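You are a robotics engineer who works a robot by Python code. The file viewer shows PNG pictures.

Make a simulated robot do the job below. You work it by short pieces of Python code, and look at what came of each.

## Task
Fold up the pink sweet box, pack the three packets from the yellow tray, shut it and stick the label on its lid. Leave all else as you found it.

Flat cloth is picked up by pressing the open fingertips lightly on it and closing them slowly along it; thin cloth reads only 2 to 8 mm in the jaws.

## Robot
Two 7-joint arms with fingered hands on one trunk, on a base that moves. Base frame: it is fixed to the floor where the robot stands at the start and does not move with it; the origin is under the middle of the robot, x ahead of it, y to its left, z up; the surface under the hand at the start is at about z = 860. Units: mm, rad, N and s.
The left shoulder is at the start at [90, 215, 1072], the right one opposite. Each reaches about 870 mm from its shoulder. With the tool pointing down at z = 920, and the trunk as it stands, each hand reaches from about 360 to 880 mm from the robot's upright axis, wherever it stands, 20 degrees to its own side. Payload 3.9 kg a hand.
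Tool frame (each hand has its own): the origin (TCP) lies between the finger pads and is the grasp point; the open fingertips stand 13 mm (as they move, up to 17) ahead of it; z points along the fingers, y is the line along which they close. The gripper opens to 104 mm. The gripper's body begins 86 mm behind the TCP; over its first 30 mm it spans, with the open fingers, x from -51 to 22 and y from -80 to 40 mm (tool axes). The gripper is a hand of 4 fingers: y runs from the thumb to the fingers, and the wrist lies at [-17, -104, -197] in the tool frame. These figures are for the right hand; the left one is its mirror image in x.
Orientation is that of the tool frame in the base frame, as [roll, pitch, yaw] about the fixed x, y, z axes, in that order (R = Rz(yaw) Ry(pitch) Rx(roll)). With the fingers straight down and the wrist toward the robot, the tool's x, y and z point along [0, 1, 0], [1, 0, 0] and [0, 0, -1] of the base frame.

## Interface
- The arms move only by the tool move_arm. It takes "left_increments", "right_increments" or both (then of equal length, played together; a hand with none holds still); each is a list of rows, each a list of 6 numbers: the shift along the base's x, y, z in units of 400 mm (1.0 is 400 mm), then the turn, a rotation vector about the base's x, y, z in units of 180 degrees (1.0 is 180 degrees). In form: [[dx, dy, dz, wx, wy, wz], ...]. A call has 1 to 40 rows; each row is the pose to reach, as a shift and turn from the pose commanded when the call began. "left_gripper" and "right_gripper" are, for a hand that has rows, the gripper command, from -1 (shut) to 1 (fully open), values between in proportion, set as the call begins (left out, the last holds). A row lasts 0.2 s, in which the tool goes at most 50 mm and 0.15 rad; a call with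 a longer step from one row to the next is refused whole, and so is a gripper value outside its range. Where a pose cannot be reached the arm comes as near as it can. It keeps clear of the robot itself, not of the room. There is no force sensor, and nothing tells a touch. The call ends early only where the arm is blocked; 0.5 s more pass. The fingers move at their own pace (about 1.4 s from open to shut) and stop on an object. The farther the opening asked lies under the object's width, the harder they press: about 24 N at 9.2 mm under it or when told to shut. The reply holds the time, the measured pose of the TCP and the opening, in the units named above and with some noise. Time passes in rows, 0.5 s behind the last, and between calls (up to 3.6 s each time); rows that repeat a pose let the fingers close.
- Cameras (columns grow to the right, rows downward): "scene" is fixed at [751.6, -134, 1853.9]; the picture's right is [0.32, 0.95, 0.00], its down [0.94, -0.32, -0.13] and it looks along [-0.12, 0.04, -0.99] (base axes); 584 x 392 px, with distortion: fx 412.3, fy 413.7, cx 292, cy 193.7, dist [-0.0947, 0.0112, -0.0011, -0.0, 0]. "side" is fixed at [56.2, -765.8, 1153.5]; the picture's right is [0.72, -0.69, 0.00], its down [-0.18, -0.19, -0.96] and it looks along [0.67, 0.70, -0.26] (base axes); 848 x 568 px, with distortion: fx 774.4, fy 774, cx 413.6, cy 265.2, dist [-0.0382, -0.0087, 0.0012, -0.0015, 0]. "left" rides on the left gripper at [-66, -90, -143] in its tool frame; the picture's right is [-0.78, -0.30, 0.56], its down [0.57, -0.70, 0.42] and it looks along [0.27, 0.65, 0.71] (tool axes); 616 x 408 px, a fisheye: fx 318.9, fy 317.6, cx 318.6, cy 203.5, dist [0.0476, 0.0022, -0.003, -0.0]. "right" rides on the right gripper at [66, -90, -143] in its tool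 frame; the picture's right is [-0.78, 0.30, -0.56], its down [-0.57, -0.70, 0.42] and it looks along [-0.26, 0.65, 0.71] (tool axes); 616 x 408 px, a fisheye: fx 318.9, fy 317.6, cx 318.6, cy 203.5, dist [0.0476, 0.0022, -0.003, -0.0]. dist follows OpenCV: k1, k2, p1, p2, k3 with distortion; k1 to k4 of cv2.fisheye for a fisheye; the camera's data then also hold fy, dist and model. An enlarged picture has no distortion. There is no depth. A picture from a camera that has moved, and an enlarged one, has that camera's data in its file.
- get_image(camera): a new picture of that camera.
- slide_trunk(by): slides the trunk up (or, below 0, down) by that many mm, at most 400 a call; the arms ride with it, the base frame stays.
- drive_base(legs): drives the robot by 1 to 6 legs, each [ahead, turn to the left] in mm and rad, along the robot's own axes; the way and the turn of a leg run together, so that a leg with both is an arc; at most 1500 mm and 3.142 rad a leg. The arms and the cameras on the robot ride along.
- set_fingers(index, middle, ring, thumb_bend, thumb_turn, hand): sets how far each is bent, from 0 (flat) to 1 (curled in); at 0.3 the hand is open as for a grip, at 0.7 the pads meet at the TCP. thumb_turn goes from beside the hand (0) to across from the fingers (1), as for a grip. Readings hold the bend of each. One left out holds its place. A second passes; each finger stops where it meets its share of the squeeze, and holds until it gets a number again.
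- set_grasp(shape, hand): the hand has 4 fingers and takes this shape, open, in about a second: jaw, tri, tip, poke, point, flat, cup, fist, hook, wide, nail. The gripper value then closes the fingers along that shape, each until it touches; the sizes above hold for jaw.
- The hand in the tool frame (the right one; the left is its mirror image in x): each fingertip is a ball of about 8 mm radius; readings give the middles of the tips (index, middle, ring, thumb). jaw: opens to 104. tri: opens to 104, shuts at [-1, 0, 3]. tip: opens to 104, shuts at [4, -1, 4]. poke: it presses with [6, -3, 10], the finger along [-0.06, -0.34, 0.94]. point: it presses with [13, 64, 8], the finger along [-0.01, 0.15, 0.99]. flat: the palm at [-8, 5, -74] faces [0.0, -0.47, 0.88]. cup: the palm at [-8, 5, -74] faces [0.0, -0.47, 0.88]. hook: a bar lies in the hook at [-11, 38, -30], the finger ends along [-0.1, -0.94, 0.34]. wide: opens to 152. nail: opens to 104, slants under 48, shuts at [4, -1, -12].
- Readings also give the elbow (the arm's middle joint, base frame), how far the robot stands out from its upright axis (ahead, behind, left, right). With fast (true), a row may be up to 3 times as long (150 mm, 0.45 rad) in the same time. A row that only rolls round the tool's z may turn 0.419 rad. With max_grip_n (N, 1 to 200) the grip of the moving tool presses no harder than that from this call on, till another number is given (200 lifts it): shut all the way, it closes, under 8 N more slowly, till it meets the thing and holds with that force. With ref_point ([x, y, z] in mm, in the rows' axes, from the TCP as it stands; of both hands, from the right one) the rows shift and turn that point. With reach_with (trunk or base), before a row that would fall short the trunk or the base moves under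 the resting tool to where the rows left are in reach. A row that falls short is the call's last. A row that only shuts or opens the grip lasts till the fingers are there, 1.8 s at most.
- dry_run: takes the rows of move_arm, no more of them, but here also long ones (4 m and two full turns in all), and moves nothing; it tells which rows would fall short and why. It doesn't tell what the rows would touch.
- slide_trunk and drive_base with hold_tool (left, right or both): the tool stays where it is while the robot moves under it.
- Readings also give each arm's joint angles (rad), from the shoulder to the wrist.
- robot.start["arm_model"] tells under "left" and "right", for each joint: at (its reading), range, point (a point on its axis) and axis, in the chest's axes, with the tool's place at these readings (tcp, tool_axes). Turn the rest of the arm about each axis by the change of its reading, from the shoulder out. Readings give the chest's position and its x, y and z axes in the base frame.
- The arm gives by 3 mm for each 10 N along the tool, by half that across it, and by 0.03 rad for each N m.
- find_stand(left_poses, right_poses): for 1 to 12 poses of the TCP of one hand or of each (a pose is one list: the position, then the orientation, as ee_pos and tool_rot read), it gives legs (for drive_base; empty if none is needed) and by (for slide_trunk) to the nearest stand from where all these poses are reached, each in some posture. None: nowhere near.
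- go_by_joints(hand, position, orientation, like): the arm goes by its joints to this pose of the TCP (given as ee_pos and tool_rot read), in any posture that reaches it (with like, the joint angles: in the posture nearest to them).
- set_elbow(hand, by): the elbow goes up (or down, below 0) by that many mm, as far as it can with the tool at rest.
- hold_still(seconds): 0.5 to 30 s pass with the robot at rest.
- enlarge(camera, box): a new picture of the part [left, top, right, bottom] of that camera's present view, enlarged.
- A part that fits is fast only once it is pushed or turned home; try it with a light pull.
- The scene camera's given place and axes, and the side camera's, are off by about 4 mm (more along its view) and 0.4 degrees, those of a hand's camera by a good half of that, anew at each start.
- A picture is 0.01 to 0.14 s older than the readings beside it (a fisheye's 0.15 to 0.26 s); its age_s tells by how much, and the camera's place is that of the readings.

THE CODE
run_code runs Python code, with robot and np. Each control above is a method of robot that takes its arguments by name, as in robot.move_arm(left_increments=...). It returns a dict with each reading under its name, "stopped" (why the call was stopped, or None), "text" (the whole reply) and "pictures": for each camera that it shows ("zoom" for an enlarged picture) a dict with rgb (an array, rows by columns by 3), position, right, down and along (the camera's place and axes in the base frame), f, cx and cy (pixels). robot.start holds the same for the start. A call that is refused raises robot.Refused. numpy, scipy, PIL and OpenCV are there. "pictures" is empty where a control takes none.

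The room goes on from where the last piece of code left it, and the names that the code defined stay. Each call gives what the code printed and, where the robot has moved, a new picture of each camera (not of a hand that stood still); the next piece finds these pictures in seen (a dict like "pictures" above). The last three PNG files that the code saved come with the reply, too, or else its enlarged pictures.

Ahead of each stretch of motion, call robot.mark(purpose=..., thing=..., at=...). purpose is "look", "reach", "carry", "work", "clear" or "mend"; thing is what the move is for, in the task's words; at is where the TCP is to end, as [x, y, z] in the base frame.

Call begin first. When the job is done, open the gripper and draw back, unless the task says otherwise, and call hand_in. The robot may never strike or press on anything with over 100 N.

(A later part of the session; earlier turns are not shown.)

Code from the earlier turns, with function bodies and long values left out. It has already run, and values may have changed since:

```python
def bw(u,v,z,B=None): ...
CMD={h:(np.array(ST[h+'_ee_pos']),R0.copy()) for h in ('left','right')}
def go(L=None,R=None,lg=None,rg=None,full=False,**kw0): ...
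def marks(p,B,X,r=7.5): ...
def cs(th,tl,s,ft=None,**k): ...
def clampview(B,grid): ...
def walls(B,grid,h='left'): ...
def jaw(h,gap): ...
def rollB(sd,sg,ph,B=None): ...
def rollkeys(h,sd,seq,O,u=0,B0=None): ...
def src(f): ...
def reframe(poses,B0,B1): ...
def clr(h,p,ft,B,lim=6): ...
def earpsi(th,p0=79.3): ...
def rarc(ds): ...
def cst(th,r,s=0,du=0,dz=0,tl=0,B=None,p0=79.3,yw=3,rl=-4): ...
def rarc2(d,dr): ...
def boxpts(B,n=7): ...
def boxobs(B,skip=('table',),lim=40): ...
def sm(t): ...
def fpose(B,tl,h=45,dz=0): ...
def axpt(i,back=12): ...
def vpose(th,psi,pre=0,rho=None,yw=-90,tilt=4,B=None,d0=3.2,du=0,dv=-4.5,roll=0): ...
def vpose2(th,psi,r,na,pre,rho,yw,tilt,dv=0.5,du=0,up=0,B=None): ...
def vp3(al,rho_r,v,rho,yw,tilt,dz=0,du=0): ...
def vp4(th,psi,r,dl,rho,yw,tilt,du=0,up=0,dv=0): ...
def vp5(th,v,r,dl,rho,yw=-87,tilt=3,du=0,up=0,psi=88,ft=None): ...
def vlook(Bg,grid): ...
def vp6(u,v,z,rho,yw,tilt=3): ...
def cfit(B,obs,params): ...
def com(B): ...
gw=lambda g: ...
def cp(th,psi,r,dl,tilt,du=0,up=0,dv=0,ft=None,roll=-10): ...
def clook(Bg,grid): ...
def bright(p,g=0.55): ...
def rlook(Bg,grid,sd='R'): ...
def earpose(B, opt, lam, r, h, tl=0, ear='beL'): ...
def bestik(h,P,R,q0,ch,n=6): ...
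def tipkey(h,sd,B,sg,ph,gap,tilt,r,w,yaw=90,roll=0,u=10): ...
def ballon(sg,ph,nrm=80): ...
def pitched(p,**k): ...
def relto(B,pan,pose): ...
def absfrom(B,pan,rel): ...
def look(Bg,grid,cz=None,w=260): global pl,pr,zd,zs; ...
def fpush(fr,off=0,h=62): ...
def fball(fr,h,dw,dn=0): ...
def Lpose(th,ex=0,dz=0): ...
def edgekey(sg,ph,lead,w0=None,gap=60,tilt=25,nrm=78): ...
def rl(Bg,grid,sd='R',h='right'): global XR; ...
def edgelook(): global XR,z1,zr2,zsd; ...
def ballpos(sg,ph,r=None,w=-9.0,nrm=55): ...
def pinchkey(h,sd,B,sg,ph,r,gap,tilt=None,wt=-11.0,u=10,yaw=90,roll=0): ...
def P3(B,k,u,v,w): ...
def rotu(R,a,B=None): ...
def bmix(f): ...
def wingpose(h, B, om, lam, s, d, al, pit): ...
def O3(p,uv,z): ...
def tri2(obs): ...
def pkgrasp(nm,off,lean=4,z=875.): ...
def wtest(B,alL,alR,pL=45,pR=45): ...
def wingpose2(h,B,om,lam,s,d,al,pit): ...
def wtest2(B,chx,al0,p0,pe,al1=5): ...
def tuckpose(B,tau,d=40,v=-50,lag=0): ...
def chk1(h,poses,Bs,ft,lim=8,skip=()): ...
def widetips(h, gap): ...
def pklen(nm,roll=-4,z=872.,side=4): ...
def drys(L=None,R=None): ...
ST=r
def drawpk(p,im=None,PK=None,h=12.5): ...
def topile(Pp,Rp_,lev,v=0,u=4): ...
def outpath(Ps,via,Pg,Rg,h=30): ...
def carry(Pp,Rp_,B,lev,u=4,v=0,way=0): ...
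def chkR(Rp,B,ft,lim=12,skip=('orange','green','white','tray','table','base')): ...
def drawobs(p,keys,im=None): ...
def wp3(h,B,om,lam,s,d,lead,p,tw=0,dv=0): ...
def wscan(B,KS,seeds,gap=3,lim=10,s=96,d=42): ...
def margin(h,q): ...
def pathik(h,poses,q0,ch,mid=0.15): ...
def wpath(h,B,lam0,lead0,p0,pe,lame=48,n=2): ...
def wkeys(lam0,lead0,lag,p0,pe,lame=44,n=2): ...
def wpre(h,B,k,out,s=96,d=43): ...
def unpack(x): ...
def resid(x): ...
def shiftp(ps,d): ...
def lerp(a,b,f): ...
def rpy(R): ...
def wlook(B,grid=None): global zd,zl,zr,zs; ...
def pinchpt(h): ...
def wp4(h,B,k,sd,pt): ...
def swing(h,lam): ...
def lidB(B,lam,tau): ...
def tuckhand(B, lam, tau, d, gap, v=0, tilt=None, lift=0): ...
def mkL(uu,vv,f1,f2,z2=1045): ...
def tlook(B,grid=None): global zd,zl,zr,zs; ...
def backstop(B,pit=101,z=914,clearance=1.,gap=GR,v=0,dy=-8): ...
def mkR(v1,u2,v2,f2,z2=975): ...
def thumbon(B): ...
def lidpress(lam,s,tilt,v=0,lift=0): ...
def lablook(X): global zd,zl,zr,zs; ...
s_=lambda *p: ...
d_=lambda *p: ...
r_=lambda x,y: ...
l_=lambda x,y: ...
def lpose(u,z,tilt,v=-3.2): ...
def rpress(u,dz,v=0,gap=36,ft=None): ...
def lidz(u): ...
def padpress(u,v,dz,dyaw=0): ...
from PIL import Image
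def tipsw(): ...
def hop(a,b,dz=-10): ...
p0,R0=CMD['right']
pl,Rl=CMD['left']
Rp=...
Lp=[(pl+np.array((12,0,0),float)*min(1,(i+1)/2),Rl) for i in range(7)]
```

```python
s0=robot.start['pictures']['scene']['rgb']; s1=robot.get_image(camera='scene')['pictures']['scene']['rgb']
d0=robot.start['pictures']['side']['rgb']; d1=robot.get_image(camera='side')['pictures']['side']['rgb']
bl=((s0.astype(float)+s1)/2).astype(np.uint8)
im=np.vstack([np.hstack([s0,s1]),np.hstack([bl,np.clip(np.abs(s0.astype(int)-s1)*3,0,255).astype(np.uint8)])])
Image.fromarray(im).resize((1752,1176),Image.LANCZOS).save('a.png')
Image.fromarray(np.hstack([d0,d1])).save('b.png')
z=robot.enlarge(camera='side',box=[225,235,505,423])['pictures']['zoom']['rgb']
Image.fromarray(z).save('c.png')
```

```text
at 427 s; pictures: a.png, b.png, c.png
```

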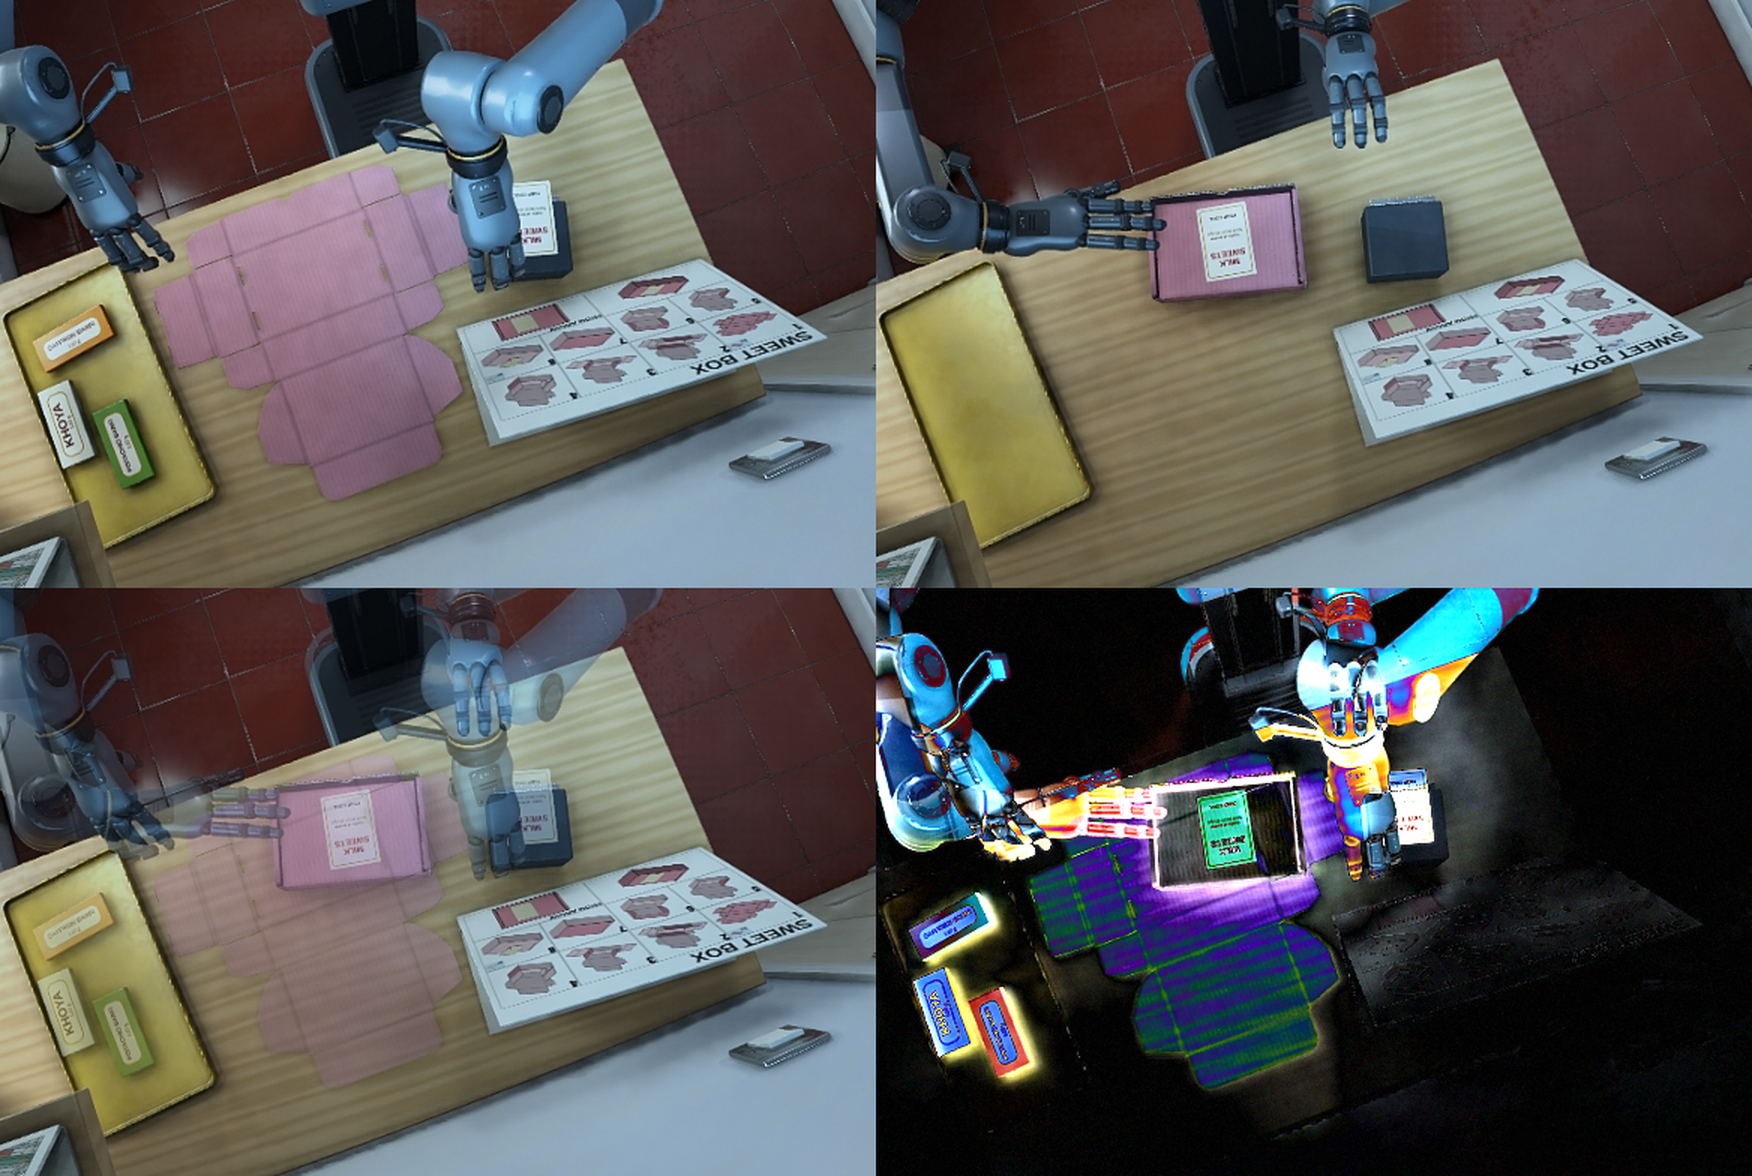

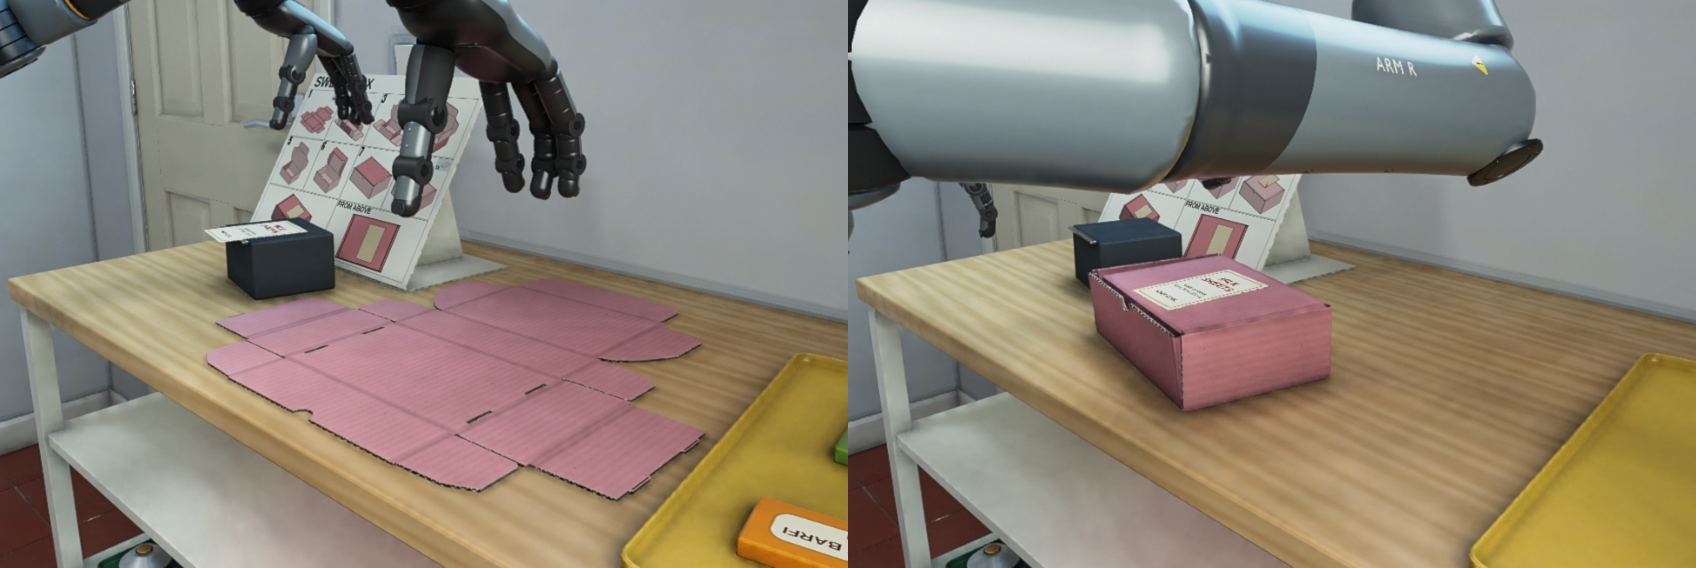

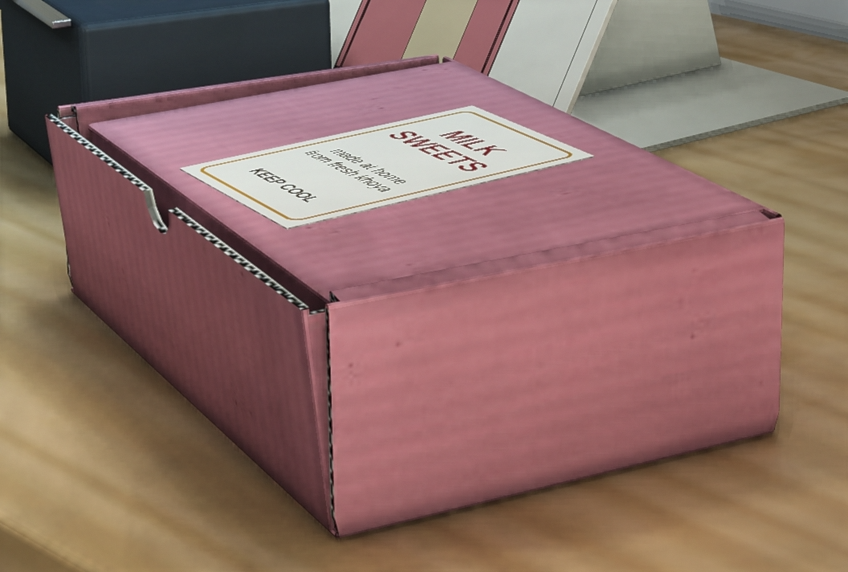

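```python
robot.mark(purpose='clear',thing='pink sweet box',at=[float(x) for x in Rp[-1][0]])
r=robot.set_grasp(shape='jaw',hand='right')
print(r['stopped'],r['right_finger_gap'],r['right_ee_pos'],r['left_finger_gap'],r['left_ee_pos'])
z=robot.enlarge(camera='side',box=[225,235,505,423])['pictures']['zoom']['rgb']
Image.fromarray(z).save('c.png')
```

```text
None 100.3 [469.5, -348.1, 1009.4] 150.6 [460.6, 21.4, 1031.8]
at 428 s; pictures: scene, right, side, c.png
```

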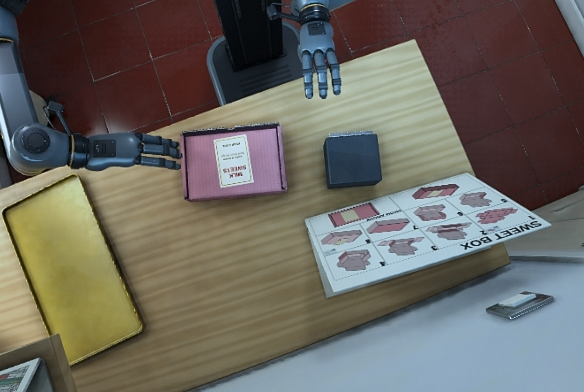

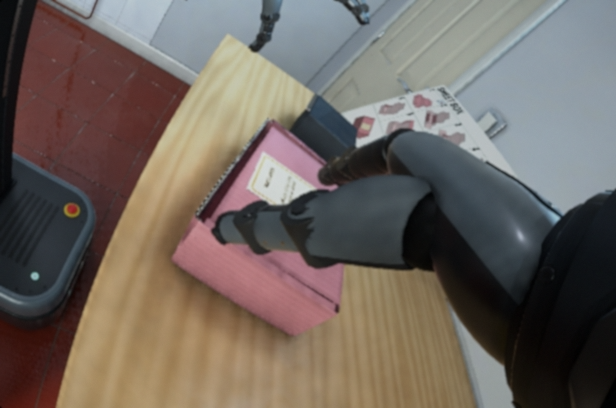

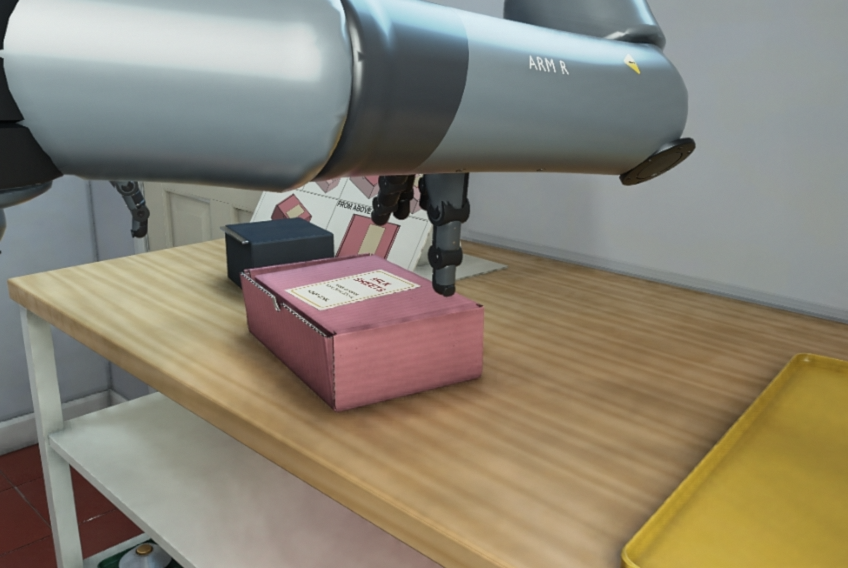

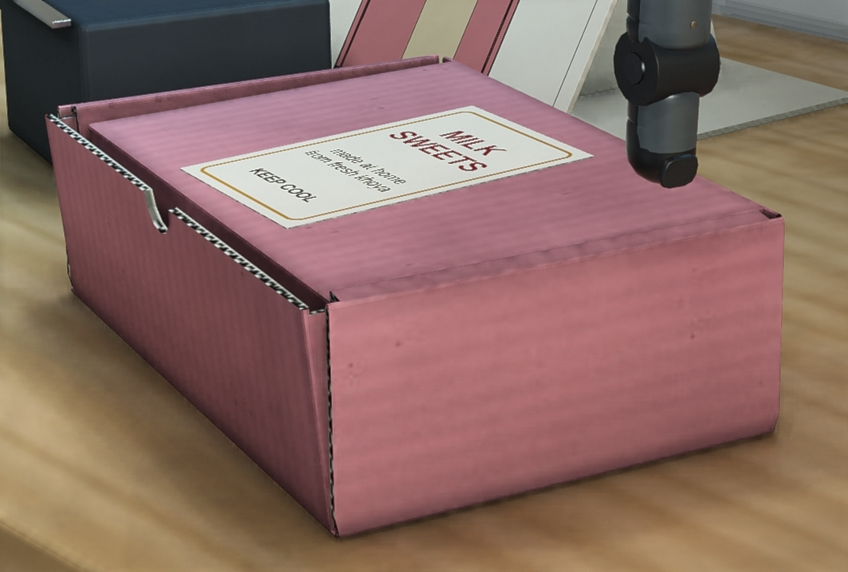

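Request:
hand_in()

```text
Handed in.
```

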